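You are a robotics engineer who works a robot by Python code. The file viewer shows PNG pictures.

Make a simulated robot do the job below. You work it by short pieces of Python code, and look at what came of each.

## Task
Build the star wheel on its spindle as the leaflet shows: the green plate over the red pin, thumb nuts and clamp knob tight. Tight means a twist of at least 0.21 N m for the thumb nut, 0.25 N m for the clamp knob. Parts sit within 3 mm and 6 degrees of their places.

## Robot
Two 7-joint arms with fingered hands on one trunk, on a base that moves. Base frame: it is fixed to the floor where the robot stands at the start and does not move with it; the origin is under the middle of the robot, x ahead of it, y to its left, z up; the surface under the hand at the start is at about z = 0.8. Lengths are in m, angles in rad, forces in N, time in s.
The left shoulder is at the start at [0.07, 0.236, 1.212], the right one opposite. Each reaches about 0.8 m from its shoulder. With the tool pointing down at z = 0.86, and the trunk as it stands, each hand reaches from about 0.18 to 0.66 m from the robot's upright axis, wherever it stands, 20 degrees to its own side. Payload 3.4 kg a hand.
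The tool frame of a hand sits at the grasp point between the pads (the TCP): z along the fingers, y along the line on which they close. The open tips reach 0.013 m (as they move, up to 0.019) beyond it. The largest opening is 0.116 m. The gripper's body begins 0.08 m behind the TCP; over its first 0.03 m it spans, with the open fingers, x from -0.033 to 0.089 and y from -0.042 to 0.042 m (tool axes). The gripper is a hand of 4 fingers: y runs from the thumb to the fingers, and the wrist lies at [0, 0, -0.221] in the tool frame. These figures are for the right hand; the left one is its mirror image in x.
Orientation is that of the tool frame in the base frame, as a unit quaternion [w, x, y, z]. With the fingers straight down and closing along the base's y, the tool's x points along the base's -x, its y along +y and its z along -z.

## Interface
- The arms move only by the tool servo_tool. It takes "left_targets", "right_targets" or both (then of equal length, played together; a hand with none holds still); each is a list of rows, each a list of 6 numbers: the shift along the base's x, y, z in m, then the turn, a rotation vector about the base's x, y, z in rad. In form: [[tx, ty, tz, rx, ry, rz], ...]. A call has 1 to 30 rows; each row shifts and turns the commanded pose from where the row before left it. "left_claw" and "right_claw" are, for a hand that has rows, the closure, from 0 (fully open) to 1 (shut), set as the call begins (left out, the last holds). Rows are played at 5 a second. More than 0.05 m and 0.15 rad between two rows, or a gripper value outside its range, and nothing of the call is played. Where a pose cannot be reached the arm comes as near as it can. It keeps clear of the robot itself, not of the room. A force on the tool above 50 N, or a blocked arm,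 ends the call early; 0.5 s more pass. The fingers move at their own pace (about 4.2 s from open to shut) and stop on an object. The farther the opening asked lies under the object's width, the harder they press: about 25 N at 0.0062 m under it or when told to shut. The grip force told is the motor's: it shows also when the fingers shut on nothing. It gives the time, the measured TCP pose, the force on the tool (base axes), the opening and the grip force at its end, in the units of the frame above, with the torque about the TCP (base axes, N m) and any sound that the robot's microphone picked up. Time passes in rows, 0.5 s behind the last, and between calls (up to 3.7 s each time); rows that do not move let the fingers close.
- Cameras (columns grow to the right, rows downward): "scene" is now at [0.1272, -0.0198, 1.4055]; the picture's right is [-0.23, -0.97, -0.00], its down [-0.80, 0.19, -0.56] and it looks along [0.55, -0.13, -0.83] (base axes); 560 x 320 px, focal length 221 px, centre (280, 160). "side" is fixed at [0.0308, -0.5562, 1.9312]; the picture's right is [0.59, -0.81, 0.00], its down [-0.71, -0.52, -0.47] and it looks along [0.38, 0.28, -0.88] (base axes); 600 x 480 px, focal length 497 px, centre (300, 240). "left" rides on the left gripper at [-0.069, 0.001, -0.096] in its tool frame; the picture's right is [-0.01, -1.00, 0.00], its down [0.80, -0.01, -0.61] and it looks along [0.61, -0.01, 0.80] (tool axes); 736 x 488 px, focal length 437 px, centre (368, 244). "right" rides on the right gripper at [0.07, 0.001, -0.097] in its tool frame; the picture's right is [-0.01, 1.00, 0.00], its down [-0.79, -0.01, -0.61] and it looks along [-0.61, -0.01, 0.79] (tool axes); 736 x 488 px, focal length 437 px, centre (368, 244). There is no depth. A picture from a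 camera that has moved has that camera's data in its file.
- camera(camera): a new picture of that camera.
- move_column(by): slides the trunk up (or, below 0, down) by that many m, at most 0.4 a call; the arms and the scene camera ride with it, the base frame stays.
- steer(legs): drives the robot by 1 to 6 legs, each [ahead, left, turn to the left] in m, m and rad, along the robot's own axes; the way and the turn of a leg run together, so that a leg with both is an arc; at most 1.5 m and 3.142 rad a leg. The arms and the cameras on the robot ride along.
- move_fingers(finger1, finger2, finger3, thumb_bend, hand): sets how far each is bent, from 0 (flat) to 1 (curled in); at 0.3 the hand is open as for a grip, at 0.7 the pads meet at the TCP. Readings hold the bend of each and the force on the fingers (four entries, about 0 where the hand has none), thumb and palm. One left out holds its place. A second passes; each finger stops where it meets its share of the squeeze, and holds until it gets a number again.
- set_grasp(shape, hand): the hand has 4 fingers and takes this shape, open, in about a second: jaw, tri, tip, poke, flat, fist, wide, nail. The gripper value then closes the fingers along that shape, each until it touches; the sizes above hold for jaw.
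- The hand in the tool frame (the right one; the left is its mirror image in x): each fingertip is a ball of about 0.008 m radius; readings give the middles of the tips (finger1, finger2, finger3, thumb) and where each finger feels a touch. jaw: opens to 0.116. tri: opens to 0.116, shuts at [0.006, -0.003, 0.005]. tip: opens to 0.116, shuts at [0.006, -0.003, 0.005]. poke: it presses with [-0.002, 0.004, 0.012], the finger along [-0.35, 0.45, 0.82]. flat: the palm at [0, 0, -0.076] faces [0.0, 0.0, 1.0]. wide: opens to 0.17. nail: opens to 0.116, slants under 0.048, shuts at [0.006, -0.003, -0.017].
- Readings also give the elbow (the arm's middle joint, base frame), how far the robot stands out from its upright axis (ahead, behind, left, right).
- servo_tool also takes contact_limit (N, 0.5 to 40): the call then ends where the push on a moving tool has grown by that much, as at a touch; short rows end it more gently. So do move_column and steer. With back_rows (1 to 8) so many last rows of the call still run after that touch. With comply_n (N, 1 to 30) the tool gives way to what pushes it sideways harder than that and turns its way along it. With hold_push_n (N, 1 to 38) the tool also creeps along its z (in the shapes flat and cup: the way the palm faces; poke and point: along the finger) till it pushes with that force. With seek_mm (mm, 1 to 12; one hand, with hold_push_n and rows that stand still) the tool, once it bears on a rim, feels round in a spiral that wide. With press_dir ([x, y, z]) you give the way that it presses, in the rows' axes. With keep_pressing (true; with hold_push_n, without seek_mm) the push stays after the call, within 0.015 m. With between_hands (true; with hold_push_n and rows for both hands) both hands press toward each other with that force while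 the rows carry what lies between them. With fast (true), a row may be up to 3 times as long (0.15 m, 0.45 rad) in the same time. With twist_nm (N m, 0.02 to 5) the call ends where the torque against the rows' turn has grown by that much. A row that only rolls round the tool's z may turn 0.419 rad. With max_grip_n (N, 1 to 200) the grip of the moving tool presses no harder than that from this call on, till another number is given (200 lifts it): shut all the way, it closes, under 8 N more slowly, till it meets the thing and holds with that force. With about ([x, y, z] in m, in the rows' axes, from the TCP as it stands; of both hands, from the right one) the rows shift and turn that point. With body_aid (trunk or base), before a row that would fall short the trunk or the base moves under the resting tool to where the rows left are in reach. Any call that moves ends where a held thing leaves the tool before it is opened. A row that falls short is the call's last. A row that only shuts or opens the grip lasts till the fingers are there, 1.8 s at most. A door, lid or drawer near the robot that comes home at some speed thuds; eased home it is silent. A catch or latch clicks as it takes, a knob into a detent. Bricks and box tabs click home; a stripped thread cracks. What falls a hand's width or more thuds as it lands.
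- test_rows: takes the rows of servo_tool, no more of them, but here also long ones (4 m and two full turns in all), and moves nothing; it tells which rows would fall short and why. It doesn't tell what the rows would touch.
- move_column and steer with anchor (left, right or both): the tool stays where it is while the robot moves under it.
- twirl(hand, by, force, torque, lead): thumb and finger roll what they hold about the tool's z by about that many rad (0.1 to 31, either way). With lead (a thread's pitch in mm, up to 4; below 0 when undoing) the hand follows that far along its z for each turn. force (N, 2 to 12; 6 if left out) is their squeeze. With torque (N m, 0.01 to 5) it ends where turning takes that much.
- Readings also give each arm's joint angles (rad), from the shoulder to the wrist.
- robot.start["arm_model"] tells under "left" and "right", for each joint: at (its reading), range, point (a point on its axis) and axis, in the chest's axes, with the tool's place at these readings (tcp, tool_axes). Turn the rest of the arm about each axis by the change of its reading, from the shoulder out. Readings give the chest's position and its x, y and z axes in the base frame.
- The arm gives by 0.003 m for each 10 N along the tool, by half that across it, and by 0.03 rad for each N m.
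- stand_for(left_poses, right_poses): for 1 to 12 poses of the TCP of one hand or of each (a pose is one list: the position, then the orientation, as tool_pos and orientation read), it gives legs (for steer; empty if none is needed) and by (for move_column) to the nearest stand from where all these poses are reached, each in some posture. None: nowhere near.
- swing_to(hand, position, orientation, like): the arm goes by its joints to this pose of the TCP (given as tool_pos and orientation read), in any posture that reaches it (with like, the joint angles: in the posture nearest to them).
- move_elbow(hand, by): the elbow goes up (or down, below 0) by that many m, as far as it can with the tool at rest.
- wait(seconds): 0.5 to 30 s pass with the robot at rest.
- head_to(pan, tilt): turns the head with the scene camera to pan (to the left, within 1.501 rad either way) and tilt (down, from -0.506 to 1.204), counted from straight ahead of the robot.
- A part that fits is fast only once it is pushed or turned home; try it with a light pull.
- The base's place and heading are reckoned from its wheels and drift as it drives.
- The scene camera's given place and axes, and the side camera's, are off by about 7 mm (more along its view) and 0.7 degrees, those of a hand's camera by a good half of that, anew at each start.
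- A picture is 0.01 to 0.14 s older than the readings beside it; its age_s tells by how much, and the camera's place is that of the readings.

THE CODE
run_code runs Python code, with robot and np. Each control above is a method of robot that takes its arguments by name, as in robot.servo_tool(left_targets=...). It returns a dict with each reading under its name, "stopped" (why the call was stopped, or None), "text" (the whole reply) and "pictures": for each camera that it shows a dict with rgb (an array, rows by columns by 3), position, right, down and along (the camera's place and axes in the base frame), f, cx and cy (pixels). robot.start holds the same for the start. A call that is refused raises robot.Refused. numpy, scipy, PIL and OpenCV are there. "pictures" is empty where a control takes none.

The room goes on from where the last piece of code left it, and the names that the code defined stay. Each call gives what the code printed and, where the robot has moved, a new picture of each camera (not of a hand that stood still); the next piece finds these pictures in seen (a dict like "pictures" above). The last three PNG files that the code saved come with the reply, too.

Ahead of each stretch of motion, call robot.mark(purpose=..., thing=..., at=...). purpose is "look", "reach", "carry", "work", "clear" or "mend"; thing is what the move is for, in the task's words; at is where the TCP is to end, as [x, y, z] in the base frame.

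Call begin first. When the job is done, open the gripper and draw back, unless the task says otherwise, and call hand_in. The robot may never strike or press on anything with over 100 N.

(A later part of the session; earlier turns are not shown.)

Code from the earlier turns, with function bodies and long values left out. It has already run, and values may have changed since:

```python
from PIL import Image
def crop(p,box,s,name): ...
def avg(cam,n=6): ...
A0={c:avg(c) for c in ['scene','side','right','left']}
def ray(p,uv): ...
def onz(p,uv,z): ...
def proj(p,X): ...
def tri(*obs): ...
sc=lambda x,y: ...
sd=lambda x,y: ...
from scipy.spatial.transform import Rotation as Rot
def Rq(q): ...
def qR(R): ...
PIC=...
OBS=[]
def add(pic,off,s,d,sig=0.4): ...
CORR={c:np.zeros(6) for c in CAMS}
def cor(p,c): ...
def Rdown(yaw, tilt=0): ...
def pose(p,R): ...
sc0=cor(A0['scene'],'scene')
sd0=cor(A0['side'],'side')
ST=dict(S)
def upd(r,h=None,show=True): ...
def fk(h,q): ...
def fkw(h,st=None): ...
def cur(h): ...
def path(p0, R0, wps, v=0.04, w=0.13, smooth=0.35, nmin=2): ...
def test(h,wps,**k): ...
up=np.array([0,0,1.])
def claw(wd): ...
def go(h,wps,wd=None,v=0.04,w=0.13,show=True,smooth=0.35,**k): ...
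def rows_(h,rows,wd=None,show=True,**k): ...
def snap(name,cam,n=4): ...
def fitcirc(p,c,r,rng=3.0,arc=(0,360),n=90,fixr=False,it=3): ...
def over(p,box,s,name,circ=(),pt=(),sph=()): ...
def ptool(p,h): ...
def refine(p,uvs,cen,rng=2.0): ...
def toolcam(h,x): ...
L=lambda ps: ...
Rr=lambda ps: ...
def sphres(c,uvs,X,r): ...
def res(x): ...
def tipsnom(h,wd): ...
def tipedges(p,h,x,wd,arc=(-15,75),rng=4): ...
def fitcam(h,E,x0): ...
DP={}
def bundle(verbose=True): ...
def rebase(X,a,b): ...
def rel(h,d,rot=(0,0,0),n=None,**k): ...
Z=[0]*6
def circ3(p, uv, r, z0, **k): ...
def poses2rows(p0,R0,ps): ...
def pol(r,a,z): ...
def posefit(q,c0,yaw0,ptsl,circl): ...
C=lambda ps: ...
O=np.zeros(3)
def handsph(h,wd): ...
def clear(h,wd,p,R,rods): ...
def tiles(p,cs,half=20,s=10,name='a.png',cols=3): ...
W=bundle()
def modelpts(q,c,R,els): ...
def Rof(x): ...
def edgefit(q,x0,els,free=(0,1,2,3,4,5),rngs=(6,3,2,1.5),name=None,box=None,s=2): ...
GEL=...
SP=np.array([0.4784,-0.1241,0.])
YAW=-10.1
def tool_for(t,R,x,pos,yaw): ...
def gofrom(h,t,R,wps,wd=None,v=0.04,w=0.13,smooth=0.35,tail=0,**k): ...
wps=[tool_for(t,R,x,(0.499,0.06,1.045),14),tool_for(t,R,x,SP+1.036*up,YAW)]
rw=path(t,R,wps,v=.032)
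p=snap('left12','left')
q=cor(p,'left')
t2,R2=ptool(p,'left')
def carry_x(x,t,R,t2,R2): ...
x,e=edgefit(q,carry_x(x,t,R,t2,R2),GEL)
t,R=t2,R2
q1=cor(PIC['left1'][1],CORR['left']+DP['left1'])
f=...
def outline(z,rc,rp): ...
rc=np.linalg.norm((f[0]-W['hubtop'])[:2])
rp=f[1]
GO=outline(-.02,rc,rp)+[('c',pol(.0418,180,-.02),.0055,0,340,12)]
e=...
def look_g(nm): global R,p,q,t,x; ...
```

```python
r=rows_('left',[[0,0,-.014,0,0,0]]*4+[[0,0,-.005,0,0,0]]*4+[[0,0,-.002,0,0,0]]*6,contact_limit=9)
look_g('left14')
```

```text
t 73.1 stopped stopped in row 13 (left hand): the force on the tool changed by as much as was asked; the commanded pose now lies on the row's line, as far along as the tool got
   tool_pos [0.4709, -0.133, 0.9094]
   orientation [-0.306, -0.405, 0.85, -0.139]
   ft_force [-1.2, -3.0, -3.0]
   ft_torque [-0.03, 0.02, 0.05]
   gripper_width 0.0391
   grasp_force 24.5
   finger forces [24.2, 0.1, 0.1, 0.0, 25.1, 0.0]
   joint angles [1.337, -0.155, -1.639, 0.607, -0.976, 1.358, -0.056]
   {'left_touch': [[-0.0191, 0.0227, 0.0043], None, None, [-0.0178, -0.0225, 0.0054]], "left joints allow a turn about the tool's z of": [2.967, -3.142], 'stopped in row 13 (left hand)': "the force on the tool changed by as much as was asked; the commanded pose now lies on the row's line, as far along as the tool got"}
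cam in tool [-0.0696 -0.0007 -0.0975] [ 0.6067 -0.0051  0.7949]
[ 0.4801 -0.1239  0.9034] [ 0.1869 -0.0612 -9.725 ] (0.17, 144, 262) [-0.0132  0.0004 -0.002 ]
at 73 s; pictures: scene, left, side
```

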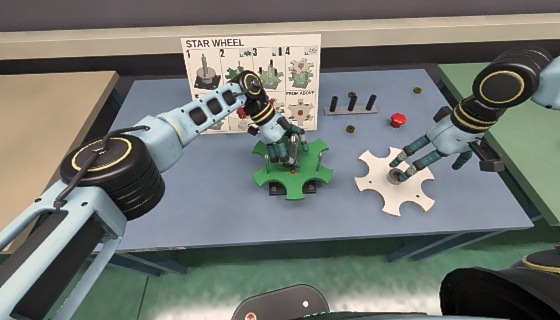

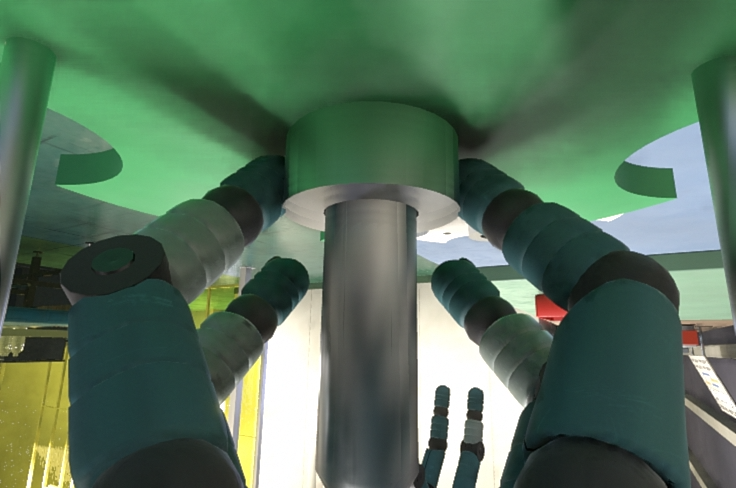

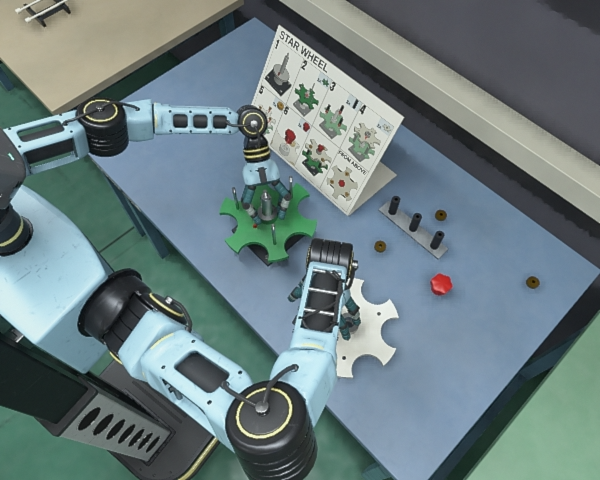

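```python
robot.mark(purpose='work',thing='green plate',at=[0.471,-0.133,0.906])
r=rows_('left',[[-.0002,-.0004,-.001,0,0,0]]+[[0,0,-.0012,0,0,0]]*5,contact_limit=10)
look_g('left15')
a=Image.fromarray(avg('scene')['rgb']).crop((240,115,340,215)).resize((700,700),Image.LANCZOS)
b=Image.fromarray(avg('side')['rgb']).crop((212,165,322,275)).resize((700,700),Image.LANCZOS)
Image.fromarray(np.hstack([a,b])).save('c.png')
```

```text
t 74.8 stopped stopped in row 6 (left hand): the force on the tool changed by as much as was asked; the commanded pose now lies on the row's line, as far along as the tool got
   tool_pos [0.4708, -0.1331, 0.9092]
   orientation [-0.305, -0.405, 0.851, -0.139]
   ft_force [-0.3, -0.7, -1.4]
   ft_torque [-0.01, 0.0, 0.09]
   gripper_width 0.0389
   grasp_force 25.1
   finger forces [25.6, 0.0, 0.0, 0.1, 25.3, 0.0]
   joint angles [1.337, -0.159, -1.639, 0.604, -0.979, 1.358, -0.054]
   {'left_touch': [[-0.0192, 0.0225, 0.0052], None, None, [-0.0177, -0.0219, 0.005]], "left joints allow a turn about the tool's z of": [2.967, -3.142], 'stopped in row 6 (left hand)': "the force on the tool changed by as much as was asked; the commanded pose now lies on the row's line, as far along as the tool got"}
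cam in tool [-0.0702  0.0015 -0.0958] [ 0.6076 -0.0048  0.7942]
[ 0.4779 -0.123   0.9019] [ 0.0857 -0.0896 -9.7903] (0.17, 150, 262) [-0.0132  0.0005 -0.0022]
at 75 s; pictures: scene, side, c.png
```

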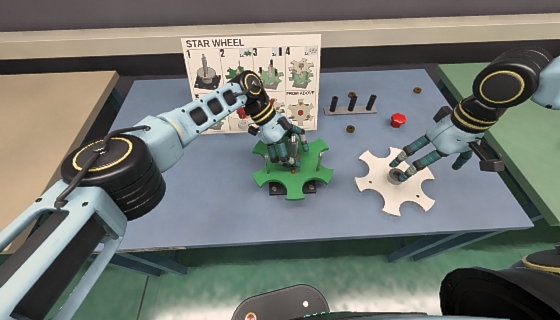

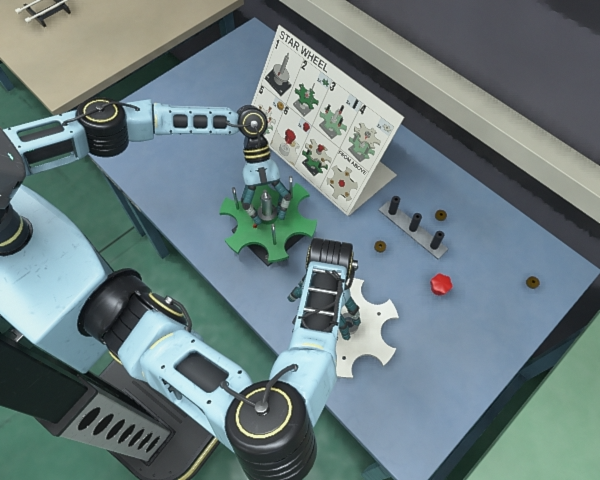

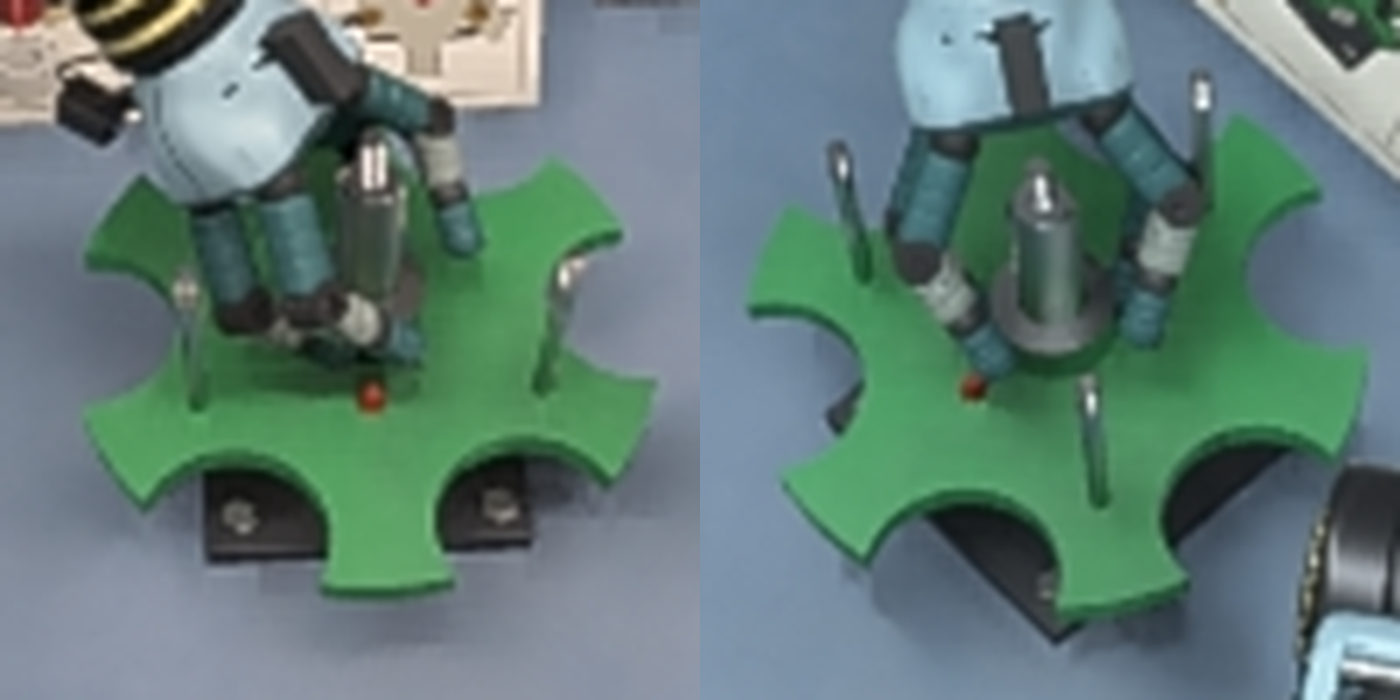

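```python
print('legs',[onz(sc0,uv,0.0) for uv in [(388,261),(160,273),(187,272)]],[onz(sd0,uv,0.0) for uv in [(162,257)]])
def Rz(a): return Rot.from_euler('z',a).as_matrix()
def emu(stand,wps):
    bx,by,bh=ST['robot x, y, heading'];D=Rz(bh)@Rz(-stand[2])
    return [(np.array([bx,by,0])+D@(np.array(p)-[stand[0],stand[1],0]),D@R) for p,R in wps]
tipR=np.array([0.019,0,0.005])
def rp_(p,yaw): R=Rdown(yaw);return (np.array(p)-R@tipR,R)
STUD={k:SP+pol(.078,YAW+a,0) for k,a in [('s1',0),('s2',240),('s3',120)]};print(STUD)
seqs={'sp1':[rp_((.713,-.348,.97),-20),rp_((.713,-.348,.857),-20),rp_((.713,-.348,.97),-20),rp_(STUD['s1']+1.06*up,-10),rp_(STUD['s1']+.93*up,-10)],
'sp3':[rp_((.69,-.486,.857),-30),rp_(STUD['s3']+1.06*up,-40),rp_(STUD['s3']+.93*up,-40)],
'white':[rp_((.389,-.427,.90),0),rp_((.389,-.427,.823),0),rp_((.41,-.35,1.03),10),rp_(SP+1.03*up,22),rp_(SP+.96*up,22)],
'nutB':[rp_((.777,-.456,.92),-60),rp_((.777,-.456,.812),-60)],
'nutC':[rp_((.743,-.728,.88),-90),rp_((.743,-.728,.812),-90)]}
for stand in [(0.15,-0.31,0.26),(0.12,-0.34,0.45)]:
    print('==',stand,np.array(stand[:2])+(Rz(stand[2])@[.0674,-.235,0])[:2])
    for k,v in seqs.items():
        print(k,end=': ');test('right',emu(stand,v))
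crop(A0['scene'],(330,200,560,320),5,'a.png')
```

```text
legs [array([ 0.2372, -0.6758,  0.    ]), array([0.4689, 0.6226, 0.    ]), array([0.4397, 0.4716, 0.    ])] [array([0.4237, 0.4794, 0.    ])]
{'s1': array([ 0.5552, -0.1378,  0.    ]), 's2': array([ 0.4282, -0.1838,  0.    ]), 's3': array([ 0.4519, -0.0508,  0.    ])}
== (0.15, -0.31, 0.26) [ 0.2755 -0.5198]
sp1: right hand would fall short: row 4, 5 (row 4: the arm would meet the other arm; short by 0.225 m and 0.14 rad; the last pose is in reach with the trunk moved by 0.15 m; with body_aid the robot looks for a place from which the rows are in reach)
right fingertips at the last pose, as now bent (base frame): [[0.469, 0.124, 0.931], [0.503, 0.108, 0.931], [0.448, -0.012, 0.931], [0.413, 0.004, 0.931]]
sp3: right hand would fall short: row 2, 3 (row 2: the arm would meet the other arm; short by 0.173 m and 0.052 rad; the last pose is in reach with the trunk moved by 0.15 m; with body_aid the robot looks for a place from which the rows are in reach)
right fingertips at the last pose, as now bent (base frame): [[0.417, 0.213, 0.931], [0.439, 0.182, 0.931], [0.331, 0.106, 0.931], [0.309, 0.137, 0.931]]
white: right hand would fall short: row 1, 2, 3, 4, 5 (row 1: joint 4 at its end (1 is at the shoulder); short by 0.158 m and 0.175 rad; the last pose is in reach with the trunk moved by 0.15 m; with body_aid the robot looks for a place from which the rows are in reach)
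right fingertips at the last pose, as now bent (base frame): [[0.362, 0.163, 0.961], [0.4, 0.167, 0.961], [0.416, 0.036, 0.961], [0.378, 0.032, 0.961]]
nutB: every row is in reach
right fingertips at the last pose, as now bent (base frame): [[0.637, -0.283, 0.813], [0.647, -0.32, 0.813], [0.52, -0.354, 0.813], [0.51, -0.318, 0.813]]
nutC: every row is in reach
right fingertips at the last pose, as now bent (base frame): [[0.534, -0.572, 0.813], [0.525, -0.608, 0.813], [0.397, -0.574, 0.813], [0.407, -0.538, 0.813]]
== (0.12, -0.34, 0.45) [ 0.2829 -0.5223]
sp1: right hand would fall short: row 4, 5 (row 4: the arm would meet the other arm; short by 0.137 m and 0.087 rad; the last pose is in reach with the trunk moved by -0.25 m; with body_aid the robot looks for a place from which the rows are in reach)
right fingertips at the last pose, as now bent (base frame): [[0.523, 0.048, 0.931], [0.554, 0.026, 0.931], [0.477, -0.081, 0.931], [0.446, -0.059, 0.931]]
sp3: right hand would fall short: row 2, 3 (row 2: the arm would meet the other arm; short by 0.176 m and 0.07 rad; the last pose is in reach with the trunk moved by 0.15 m; with body_aid the robot looks for a place from which the rows are in reach)
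right fingertips at the last pose, as now bent (base frame): [[0.49, 0.145, 0.931], [0.505, 0.11, 0.931], [0.385, 0.056, 0.931], [0.369, 0.091, 0.931]]
white: right hand would fall short: row 1, 2, 3, 4, 5 (row 1: joint 4 at its end (1 is at the shoulder); short by 0.138 m and 0.262 rad; the last pose is in reach with the trunk moved by 0.15 m; with body_aid the robot looks for a place from which the rows are in reach)
right fingertips at the last pose, as now bent (base frame): [[0.426, 0.106, 0.961], [0.464, 0.104, 0.961], [0.455, -0.028, 0.961], [0.417, -0.025, 0.961]]
nutB: every row is in reach
right fingertips at the last pose, as now bent (base frame): [[0.612, -0.384, 0.813], [0.615, -0.421, 0.813], [0.483, -0.431, 0.813], [0.48, -0.393, 0.813]]
nutC: every row is in reach
right fingertips at the last pose, as now bent (base frame): [[0.457, -0.647, 0.813], [0.44, -0.681, 0.813], [0.321, -0.624, 0.813], [0.338, -0.59, 0.813]]
at 75 s; pictures: scene, side, a.png
```

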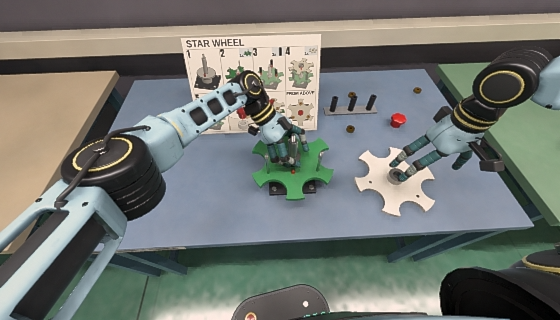

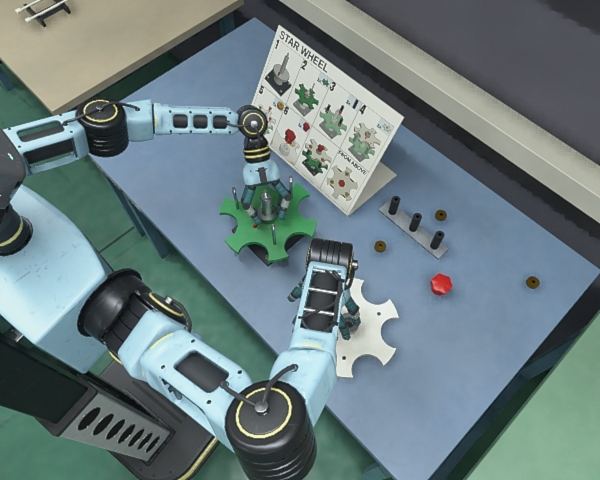

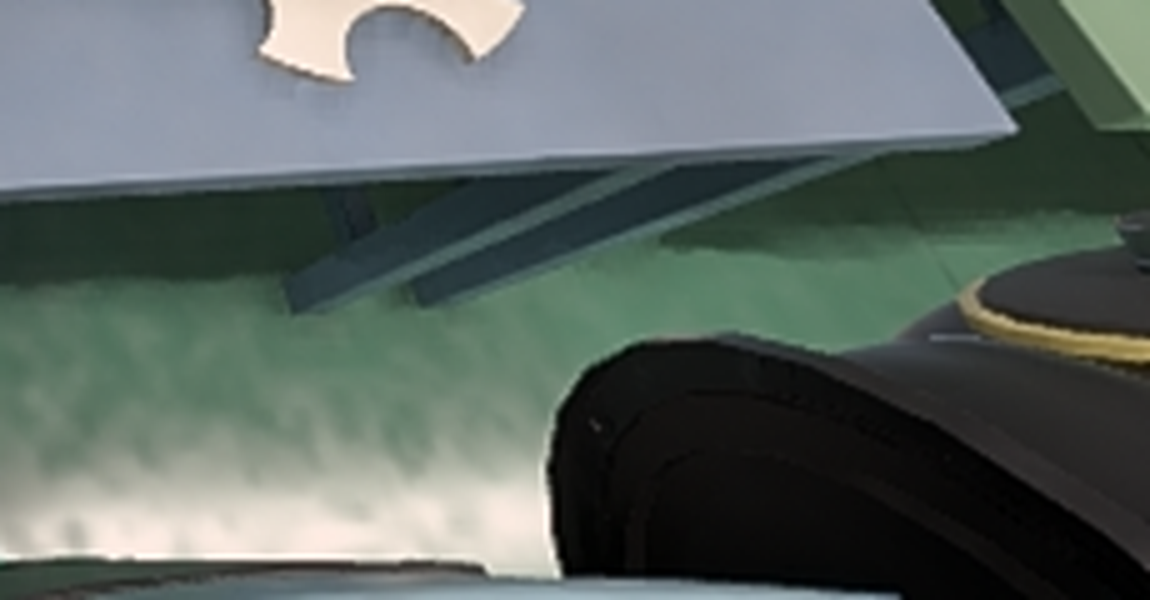

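```python
STAND=(0.15,-0.31,0.26)
park=emu(STAND,[((0.45,0.125,1.02),Rdown(96,20))])[0]
robot.mark(purpose='clear',thing='green plate',at=[float(v) for v in park[0]])
rodsW=[(STUD[k]+.970*up,.004) for k in STUD]+[(SP+.902*up,.024),(SP+.97*up,.0125),(SP+.994*up,.005)]
back=pol(1,50,0)
wps=[(t+.02*back+.125*up,R),park]
rw=path(t,R,wps,v=.035,smooth=.3)
pp,RR=t.copy(),R.copy()
for x_ in rw[:9]:
    pp=pp+x_[:3];RR=Rot.from_rotvec(x_[3:]).as_matrix()@RR;print(pp,clear('left',.055,pp,RR,rodsW))
print(robot.test_rows(left_targets=rw)['text'])
r=rows_('left',[Z]*3,wd=0.055);print(r['left_fingertips'])
```

```text
[ 0.4724 -0.1307  0.922 ] [0.0025 0.0499 0.0014 0.0036 0.0145 0.0219]
[ 0.4751 -0.1274  0.949 ] [0.0019 0.0535 0.0005 0.0249 0.0151 0.0226]
[ 0.4786 -0.1232  0.9827] [0.0177 0.0614 0.0174 0.0579 0.0166 0.0241]
[ 0.4819 -0.1187  1.0159] [0.0379 0.0816 0.0373 0.0909 0.0319 0.0266]
[ 0.4809 -0.0999  1.0324] [0.055  0.0986 0.0416 0.1073 0.0455 0.0329]
[ 0.4755 -0.0667  1.032 ] [0.0763 0.1139 0.0404 0.1107 0.0559 0.0419]
[ 0.4699 -0.033   1.031 ] [0.1049 0.1357 0.0563 0.1213 0.0728 0.0598]
[0.4643 0.0007 1.0301] [0.1302 0.1617 0.0658 0.1395 0.0941 0.0873]
[0.4587 0.0344 1.0291] [0.1582 0.1904 0.0766 0.1583 0.1214 0.1184]
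every row is in reach
left fingertips at the last pose, as now bent (base frame): [[0.382, 0.364, 1.008], [0.376, 0.329, 1.021], [0.431, 0.32, 1.02], [0.435, 0.355, 1.009]]
t 76.2 stopped None
   tool_pos [0.4691, -0.1335, 0.9077]
   orientation [-0.307, -0.404, 0.851, -0.14]
   ft_force [0.5, -0.2, -0.2]
   ft_torque [0.03, 0.01, -0.01]
   gripper_width 0.0551
   grasp_force 0.0
   finger forces [0.0, 0.1, 0.1, 0.0, 0.0, 0.0]
   joint angles [1.335, -0.159, -1.639, 0.606, -0.979, 1.356, -0.056]
   {'left_mean force': [0.07, -0.07, 0.06], 'right_mean force': [0.09, 0.03, -0.02], "left joints allow a turn about the tool's z of": [2.967, -3.142]}
[[-0.0192, 0.0356, 0.0047], [0.0182, 0.0347, 0.0047], [0.018, -0.0352, 0.0052], [-0.0178, -0.0362, 0.0047]]
at 76 s; pictures: scene, left, side
```

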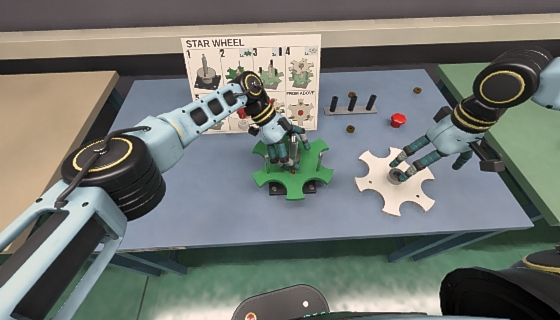

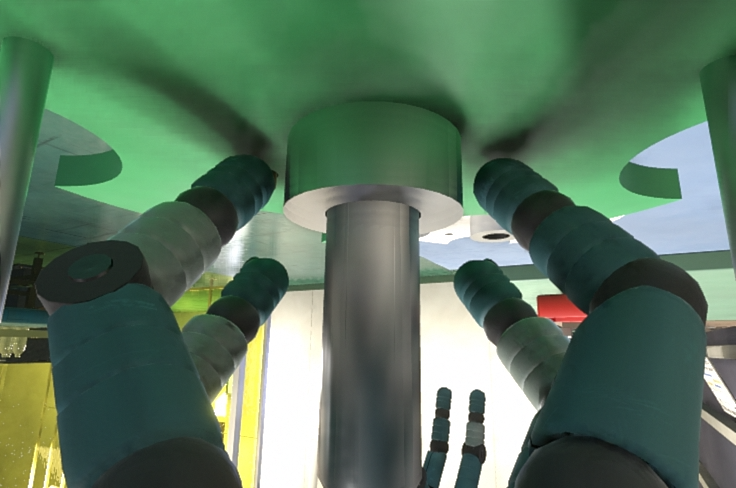

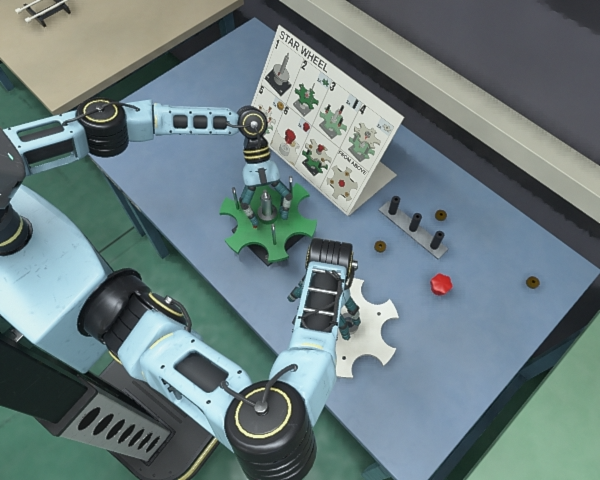

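```python
t,R=cur('left')
rw=path(t,R,[(t-.004*back+.125*up,R),park],v=.038,smooth=.3)
r=rows_('left',rw[:4],show=False)
print(r['stopped'],r['left_ft_force'])
if not r['stopped']: r=go('left',[park],wd=0.116,v=.045)
B0={c:avg(c) for c in ['scene','side']}
for cam,nm,box in[('side','a.png',(205,170,325,275)),('scene','b.png',(235,115,350,215))]:
    qs=cor(B0[cam],cam);xs,e=edgefit(qs,np.r_[SP+.902*up,0,0,np.radians(YAW)],GO,free=(0,1,5),rngs=(2,1.5,1.2),name=nm,box=box,s=7)
    print(cam,xs[:3],np.degrees(xs[5]),e)
```

```text
None [-0.7, -0.9, 0.3]
t 81.5 stopped None
   tool_pos [0.411, 0.3452, 1.0197]
   orientation [-0.135, -0.638, 0.75, -0.11]
   ft_force [0.1, -0.4, -0.1]
   ft_torque [-0.03, -0.03, 0.01]
   gripper_width 0.1156
   grasp_force 0.1
   finger forces [0.0, 0.1, 0.1, 0.0, 0.1, 0.0]
   joint angles [1.621, 1.459, -1.581, 1.84, -1.213, 1.534, 0.22]
   {"left joints allow a turn about the tool's z of": [3.142, -2.793]}
side [ 0.4792 -0.1237  0.902 ] -10.063109589501897 (0.16, 123, 138)
scene [ 0.4789 -0.124   0.902 ] -10.05210154647315 (0.17, 127, 138)
at 82 s; pictures: scene, left, side, a.png, b.png
```

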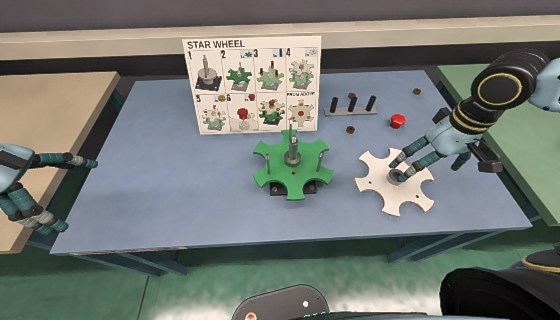

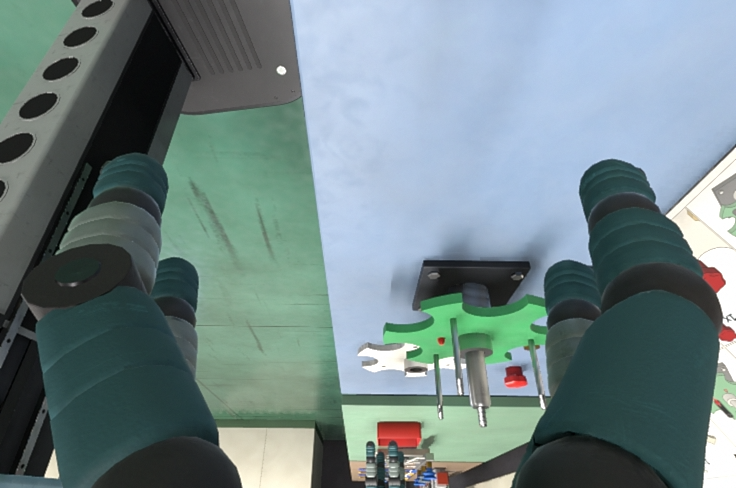

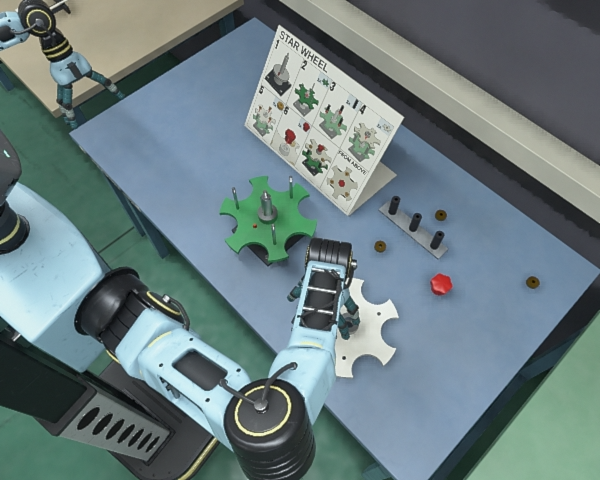

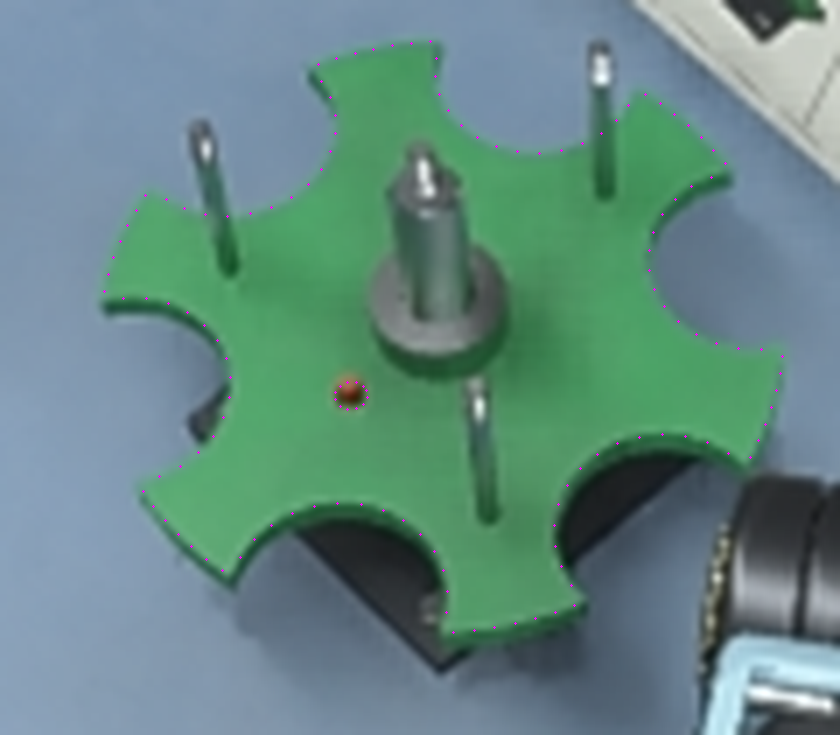

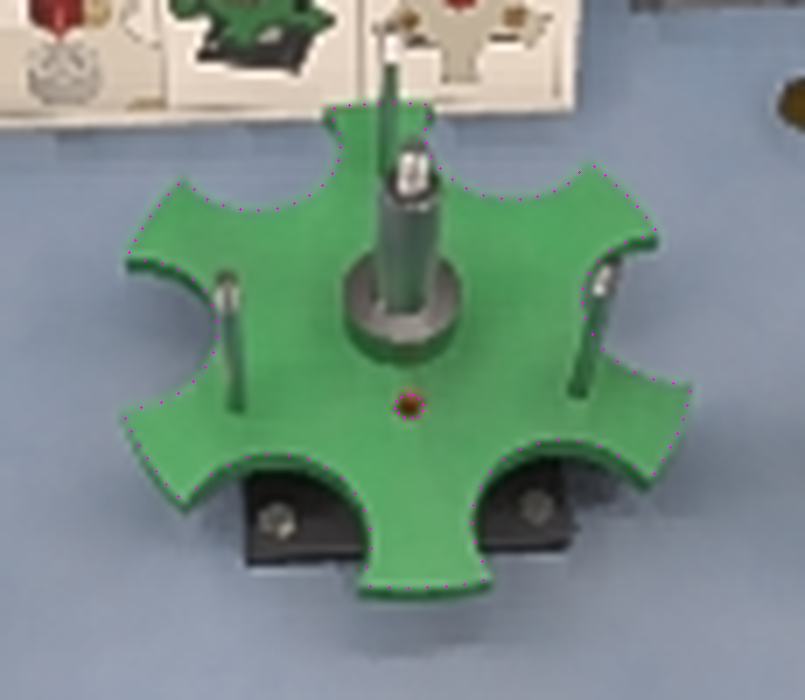

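```python
SP=np.array([0.4788,-0.1239,0.]);STUD={k:SP+pol(.078,YAW+a,0) for k,a in [('s1',0),('s2',240),('s3',120)]}
seqs['s2']=[rp_((.70,-.417,.857),-30),rp_(STUD['s2']+1.06*up,20),rp_(STUD['s2']+.93*up,20)]
seqs['A']=[rp_((.606,-.378,.812),-30),rp_((.597,-.551,.83),-30)]
for k in ['s1','s2','s3']: seqs['tw'+k]=[rp_(STUD[k]+1.0*up,-15),rp_(STUD[k]+.96*up,100),rp_(STUD[k]+.96*up,-15),rp_(STUD[k]+.96*up,-130)]
for k,v in seqs.items():
    print(k,end=': ');test('right',emu(STAND,v))
```

```text
sp1: every row is in reach
right fingertips at the last pose, as now bent (base frame): [[0.468, 0.123, 0.929], [0.502, 0.107, 0.929], [0.447, -0.013, 0.929], [0.412, 0.003, 0.929]]
sp3: every row is in reach
right fingertips at the last pose, as now bent (base frame): [[0.417, 0.212, 0.929], [0.439, 0.18, 0.929], [0.331, 0.105, 0.929], [0.309, 0.136, 0.929]]
white: right hand would fall short: row 1, 2, 3, 4, 5 (row 1: joint 4 at its end (1 is at the shoulder); short by 0.158 m and 0.175 rad; another posture of the arm reaches the last pose; with body_aid the robot looks for a place from which the rows are in reach)
right fingertips at the last pose, as now bent (base frame): [[0.361, 0.161, 0.959], [0.399, 0.166, 0.959], [0.415, 0.035, 0.959], [0.378, 0.03, 0.959]]
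nutB: every row is in reach
right fingertips at the last pose, as now bent (base frame): [[0.636, -0.284, 0.811], [0.646, -0.321, 0.811], [0.519, -0.355, 0.811], [0.509, -0.319, 0.811]]
nutC: every row is in reach
right fingertips at the last pose, as now bent (base frame): [[0.534, -0.573, 0.811], [0.524, -0.609, 0.811], [0.396, -0.575, 0.811], [0.406, -0.539, 0.811]]
s2: every row is in reach
right fingertips at the last pose, as now bent (base frame): [[0.3, 0.117, 0.929], [0.338, 0.12, 0.929], [0.35, -0.011, 0.929], [0.312, -0.014, 0.929]]
A: every row is in reach
right fingertips at the last pose, as now bent (base frame): [[0.421, -0.3, 0.829], [0.448, -0.327, 0.829], [0.355, -0.421, 0.829], [0.328, -0.394, 0.829]]
tws1: every row is in reach
right fingertips at the last pose, as now bent (base frame): [[0.479, 0.009, 0.959], [0.447, -0.013, 0.959], [0.372, 0.095, 0.959], [0.403, 0.117, 0.959]]
tws2: every row is in reach
right fingertips at the last pose, as now bent (base frame): [[0.344, -0.003, 0.959], [0.313, -0.025, 0.959], [0.237, 0.083, 0.959], [0.268, 0.105, 0.959]]
tws3: every row is in reach
right fingertips at the last pose, as now bent (base frame): [[0.401, 0.12, 0.959], [0.37, 0.098, 0.959], [0.294, 0.206, 0.959], [0.325, 0.228, 0.959]]
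at 82 s; pictures: scene, side
```

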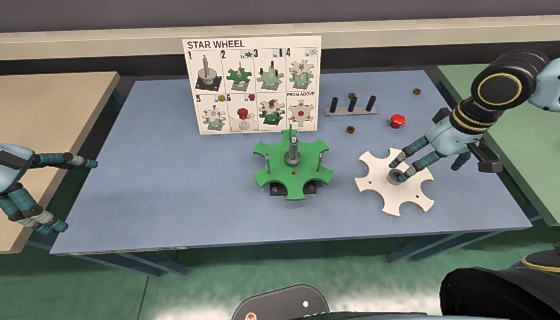

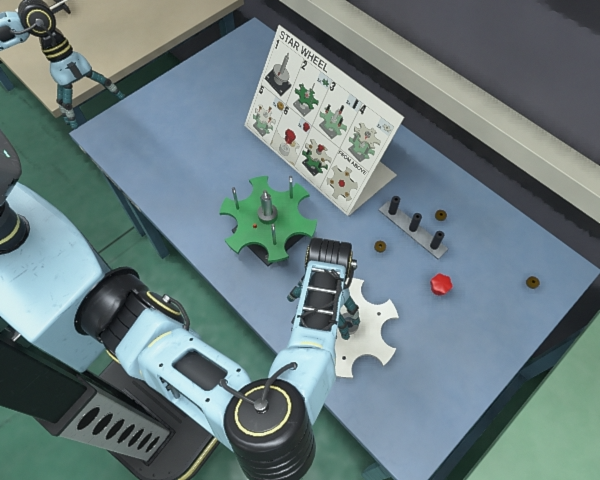

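```python
bx,by,bh=ST['robot x, y, heading'];th=STAND[2]-bh
M=np.array([[np.sin(th),-(1-np.cos(th))],[1-np.cos(th),np.sin(th)]])/th
al=np.linalg.solve(M,[STAND[0]-bx,STAND[1]-by]);print(al)
robot.mark(purpose='reach',thing='spacer',at=[0.73,-0.355,0.862])
r=upd(robot.steer(legs=[[float(al[0]),float(al[1]),float(th)]]));print(r['text'])
C0={c:avg(c) for c in ['scene','left','right']}
```

```text
[ 0.1033 -0.328 ]
clock: 83.9
left_tool_pos: [0.4544, 0.1278, 1.0191]
left_orientation: [0.119, 0.73, -0.66, 0.128]
left_ft_force: [-0.3, 0.8, -0.4]
left_ft_torque: [-0.05, 0.02, 0.0]
left_gripper_width: 0.1156
left_grasp_force: 0.0
left_shape: jaw
left_bend: [0.3, 0.3, 0.3, 0.31]
left_finger forces: [0.0, 0.0, 0.1, 0.1, 0.0, 0.0]
left_fingertips: [[-0.0188, 0.0663, 0.0049], [0.0189, 0.0649, 0.0051], [0.0188, -0.0664, 0.0051], [-0.0178, -0.0667, 0.0036]]
left_joint angles: [1.621, 1.461, -1.581, 1.841, -1.213, 1.534, 0.22]
left_elbow: [0.1418, 0.2087, 1.2171]
right_tool_pos: [0.5648, -0.6012, 0.9902]
right_orientation: [-0.001, -0.13, 0.991, -0.001]
right_ft_force: [0.0, 0.1, 0.4]
right_ft_torque: [0.0, -0.01, 0.05]
right_gripper_width: 0.1159
right_grasp_force: 0.1
right_shape: jaw
right_bend: [0.3, 0.3, 0.3, 0.3]
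right_finger forces: [0.1, 0.0, 0.0, 0.0, 0.0, 0.0]
right_fingertips: [[0.0186, 0.0663, 0.0051], [-0.0196, 0.0658, 0.0052], [-0.0186, -0.0657, 0.0051], [0.0189, -0.0655, 0.0046]]
right_joint angles: [0.293, 2.033, -0.511, 2.262, 1.819, -1.159, -1.117]
right_elbow: [0.333, -0.7692, 1.3251]
trunk travel left (down, up): [-0.721, 0.219]
robot x, y, heading: [0.1509, -0.309, 0.262]
stands out: [0.488, 0.263, 0.567, 0.557]
chest position: [0.1487, -0.3093, 1.2131]
chest axes: [[0.966, 0.2584, -0.0011], [-0.2585, 0.966, -0.0023], [0.0004, 0.0025, 1.0]]
head pan, tilt: [-0.232, 0.969]
at 84 s; pictures: scene, right, left, side
```

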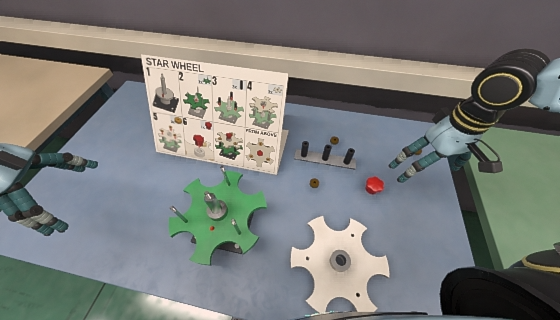

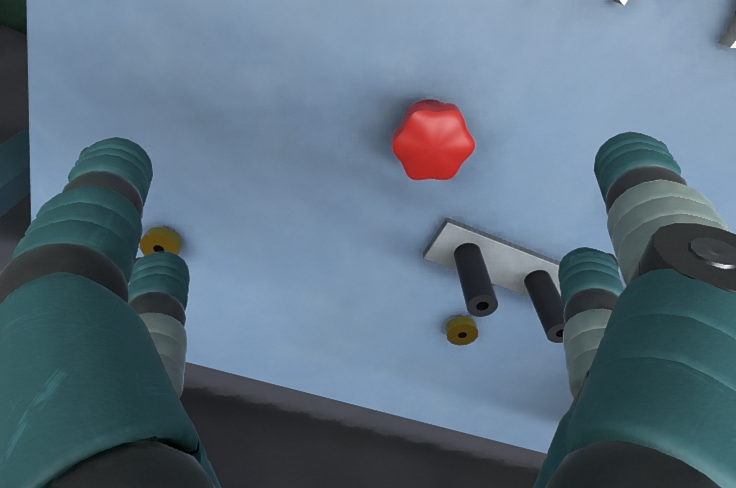

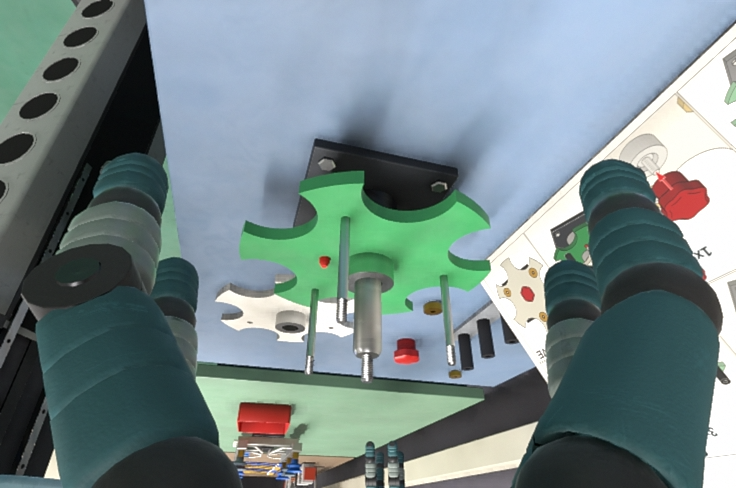

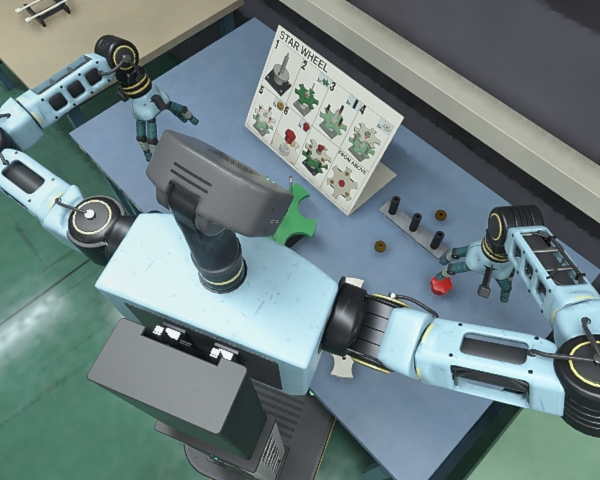

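```python
qs=cor(C0['scene'],'scene');ql=cor(C0['left'],'left');qr=cor(C0['right'],'right')
xg0=np.r_[SP+.902*up,0,0,np.radians(YAW)]
xs,e=edgefit(qs,xg0,GO,free=(0,1,5),rngs=(3,2,1.2));print('scene green',xs[:3]-xg0[:3],np.degrees(xs[5]),e)
GS=[('l',pol(.078,a,0),.004,-.01,.04,8,(1,-1)) for a in(0,120,240)]+[('l',O,.012,.01,.06,8,(1,-1))]
xl_,e=edgefit(ql,xs,GO+GS,free=(0,1,2,5),rngs=(4,2,1.5),name='a.png',box=(220,150,520,400),s=4);print('left green',xl_[:3]-xg0[:3],np.degrees(xl_[5]),e)
WO=outline(-.02,rc,rp)+[('c',pol(.078,a,-.02),.0047,0,330,12) for a in(0,120,240)]
WH=[('c',O,.01285,0,355,30),('c',O,.024,0,355,40)]
xw0,e=edgefit(cor(A0['right'],CORR['right']+DP['right0']),np.r_[.388,-.427,.8324,0,0,np.radians(87)],WO+WH,free=(0,1,2,5),name='b.png',box=(110,0,520,300),s=3);print('white start',xw0[:3],np.degrees(xw0[5]),e)
xw,e=edgefit(qs,xw0,WO,free=(0,1,5),rngs=(3,2,1.2));print('white now',xw[:3]-xw0[:3],np.degrees(xw[5]),e)
for k,uv,rad in [('sp3',(482.5,305.5),.0045),('nutB',(462.5,335),.004),('nutC',(158,246),.004)]:
    f=fitcirc(qr,onz(qr,uv,W[k][2]),rad,rng=2);print(k,f,f[0]-W[k])
print(fitcirc(qr,onz(qr,(482.5,305.5),W['sp3'][2]),.01,rng=2),fitcirc(qr,onz(qr,(462.5,335),W['nutB'][2]),.015,rng=2))
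crop(qr,(380,90,580,360),4,'c.png')
```

```text
scene green [ 0.0021 -0.0008  0.    ] -10.076294163556081 (0.16, 128, 138)
left green [0.0034 0.0004 0.0011] -10.005346921681406 (0.21, 185, 202)
white start [ 0.3879 -0.4266  0.8334] 86.82086500680875 (0.19, 210, 232)
white now [ 0.0019 -0.0004  0.    ] 86.81342399380762 (0.2, 160, 162)
sp3 (array([ 0.6923, -0.4872,  0.8693]), 0.0043, 7e-05) [ 0.0017 -0.0011  0.    ]
nutB (array([ 0.7806, -0.4573,  0.8156]), 0.00406, 7e-05) [ 0.0022 -0.0013  0.    ]
nutC (array([ 0.7455, -0.7297,  0.8155]), 0.00408, 7e-05) [ 0.0026 -0.0017  0.    ]
(array([ 0.6922, -0.4872,  0.8693]), 0.01093, 7e-05) (array([ 0.7805, -0.4573,  0.8156]), 0.01457, 0.00013)
at 84 s; pictures: a.png, b.png, c.png
```

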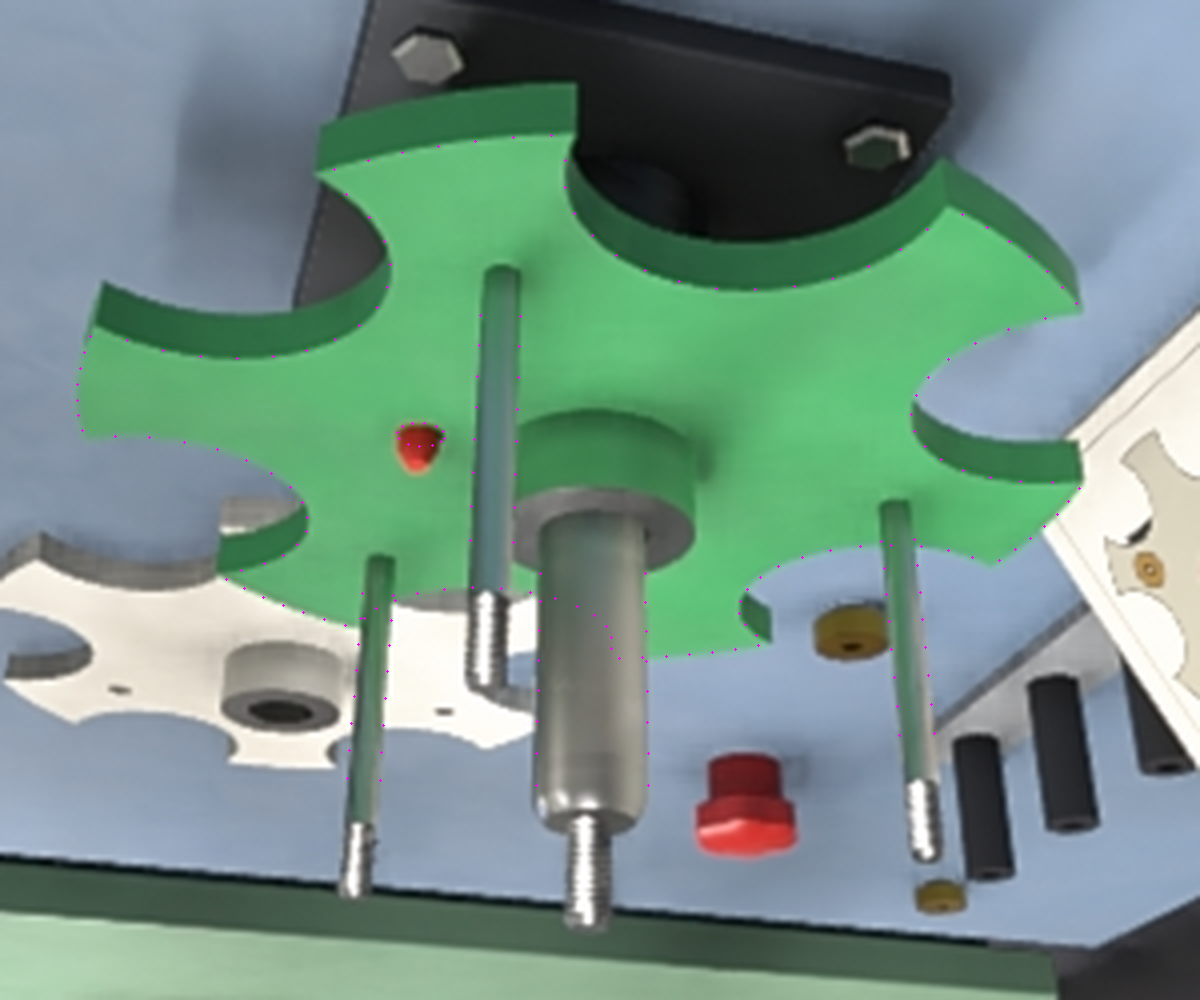

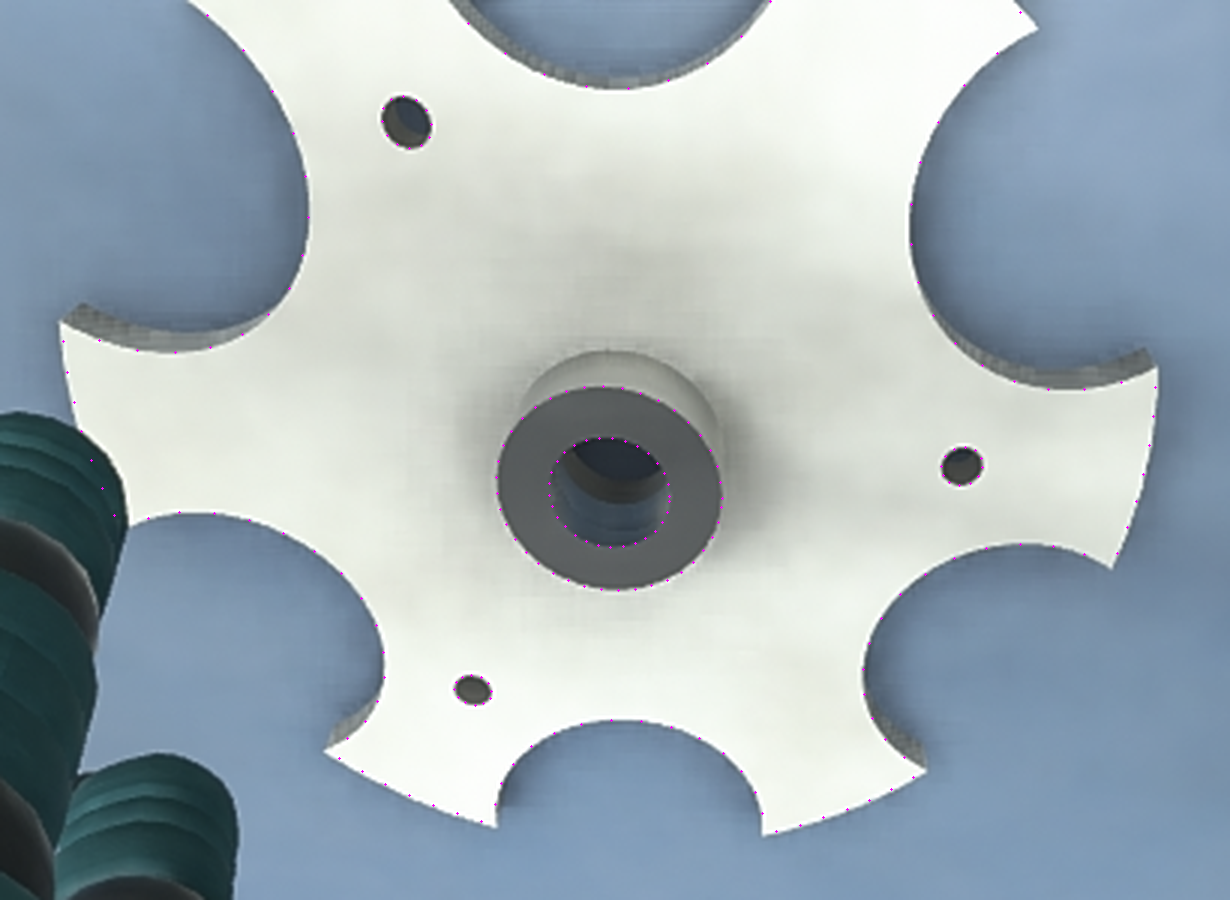

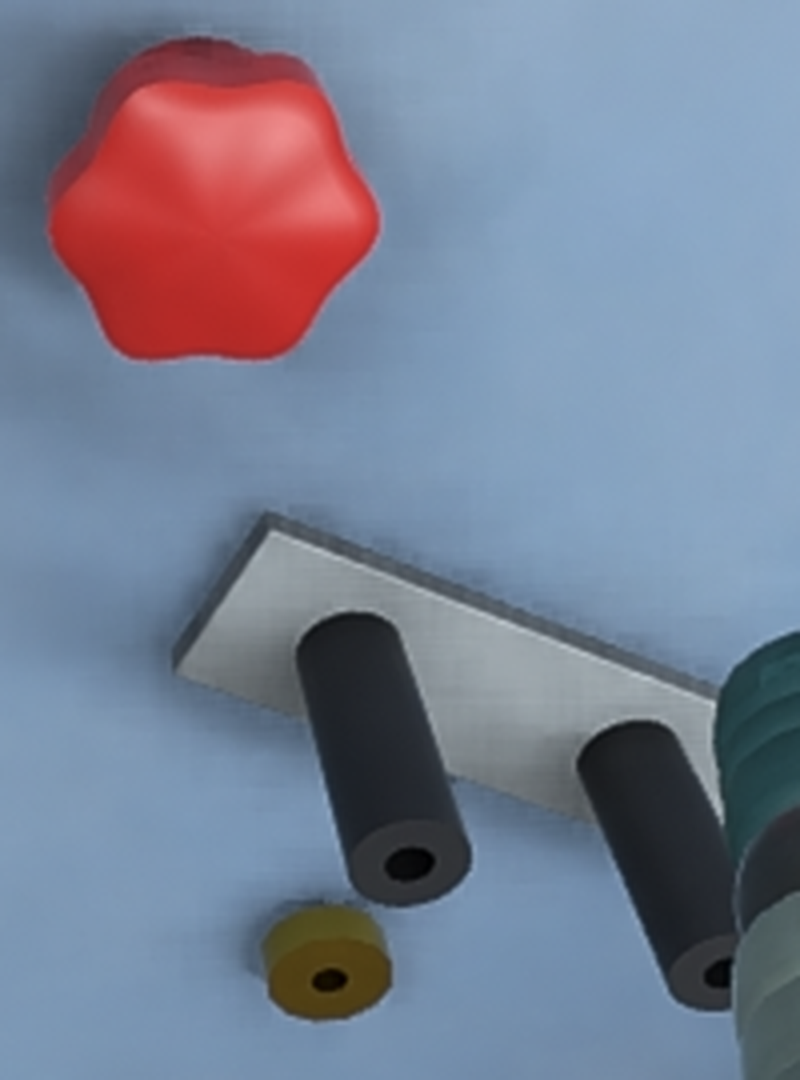

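```python
DR=np.array([.0021,-.0008,0]);SP=SP+DR;STUD={k:v+DR for k,v in STUD.items()}
V={k:W[k]+DR for k in ['sp1','sp2','sp3','nutA','nutB','nutC','knob']}
# the resting left camera, tied to the wheel
def tie(qc,xfit,xtrue):
    D=Rof(xtrue)@Rof(xfit).T;o=dict(qc);o['position']=xtrue[:3]+D@(qc['position']-xfit[:3])
    for k in('right','down','along'): o[k]=D@qc[k]
    return o
XG=np.r_[SP+.902*up,0,0,np.radians(YAW)]
def rsnap():
    global p,q,t,R
    p=avg('right',4);q=cor(p,'right');t,R=ptool(p,'right');return t+R@tipR
rsnap()
tgt=rp_(V['sp3']+.02*up,-40)
robot.mark(purpose='reach',thing='spacer',at=[float(v) for v in rp_(V['sp3']-.012*up,-40)[0]])
r=gofrom('right',t,R,[rp_(V['sp3']+[-.015,-.012,.06],-36),tgt],wd=0.040)
pin=rsnap();f=fitcirc(q,V['sp3'],.011,rng=8);print(f,pin,r['right_fingertips'])
over(q,(220,80,520,330),3,'a.png',circ=[f[:2],(f[0]-.06*up,.011)],sph=[(t+R@x_,.008) for x_ in tipsnom('right',r['right_gripper_width'])])
```

```text
t 86.6 stopped None
   tool_pos [0.7092, -0.5017, 0.8915]
   orientation [0.001, 0.342, 0.94, -0.001]
   ft_force [0.1, -0.4, -0.2]
   ft_torque [0.04, 0.01, 0.0]
   gripper_width 0.0396
   grasp_force 0.0
   finger forces [0.0, 0.0, 0.1, 0.1, 0.1, 0.1]
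   joint angles [-1.075, 2.347, 0.518, 1.613, 1.965, -0.915, -0.113]
   {"right joints allow a turn about the tool's z of": [3.142, -2.793]}
(array([ 0.6907, -0.4869,  0.8693]), 0.01097, 3e-05) [ 0.6935 -0.4892  0.8876] [[0.0189, 0.0285, 0.0051], [-0.0197, 0.0274, 0.005], [-0.0194, -0.0278, 0.0052], [0.0188, -0.0283, 0.0053]]
at 87 s; pictures: scene, right, side, a.png
```

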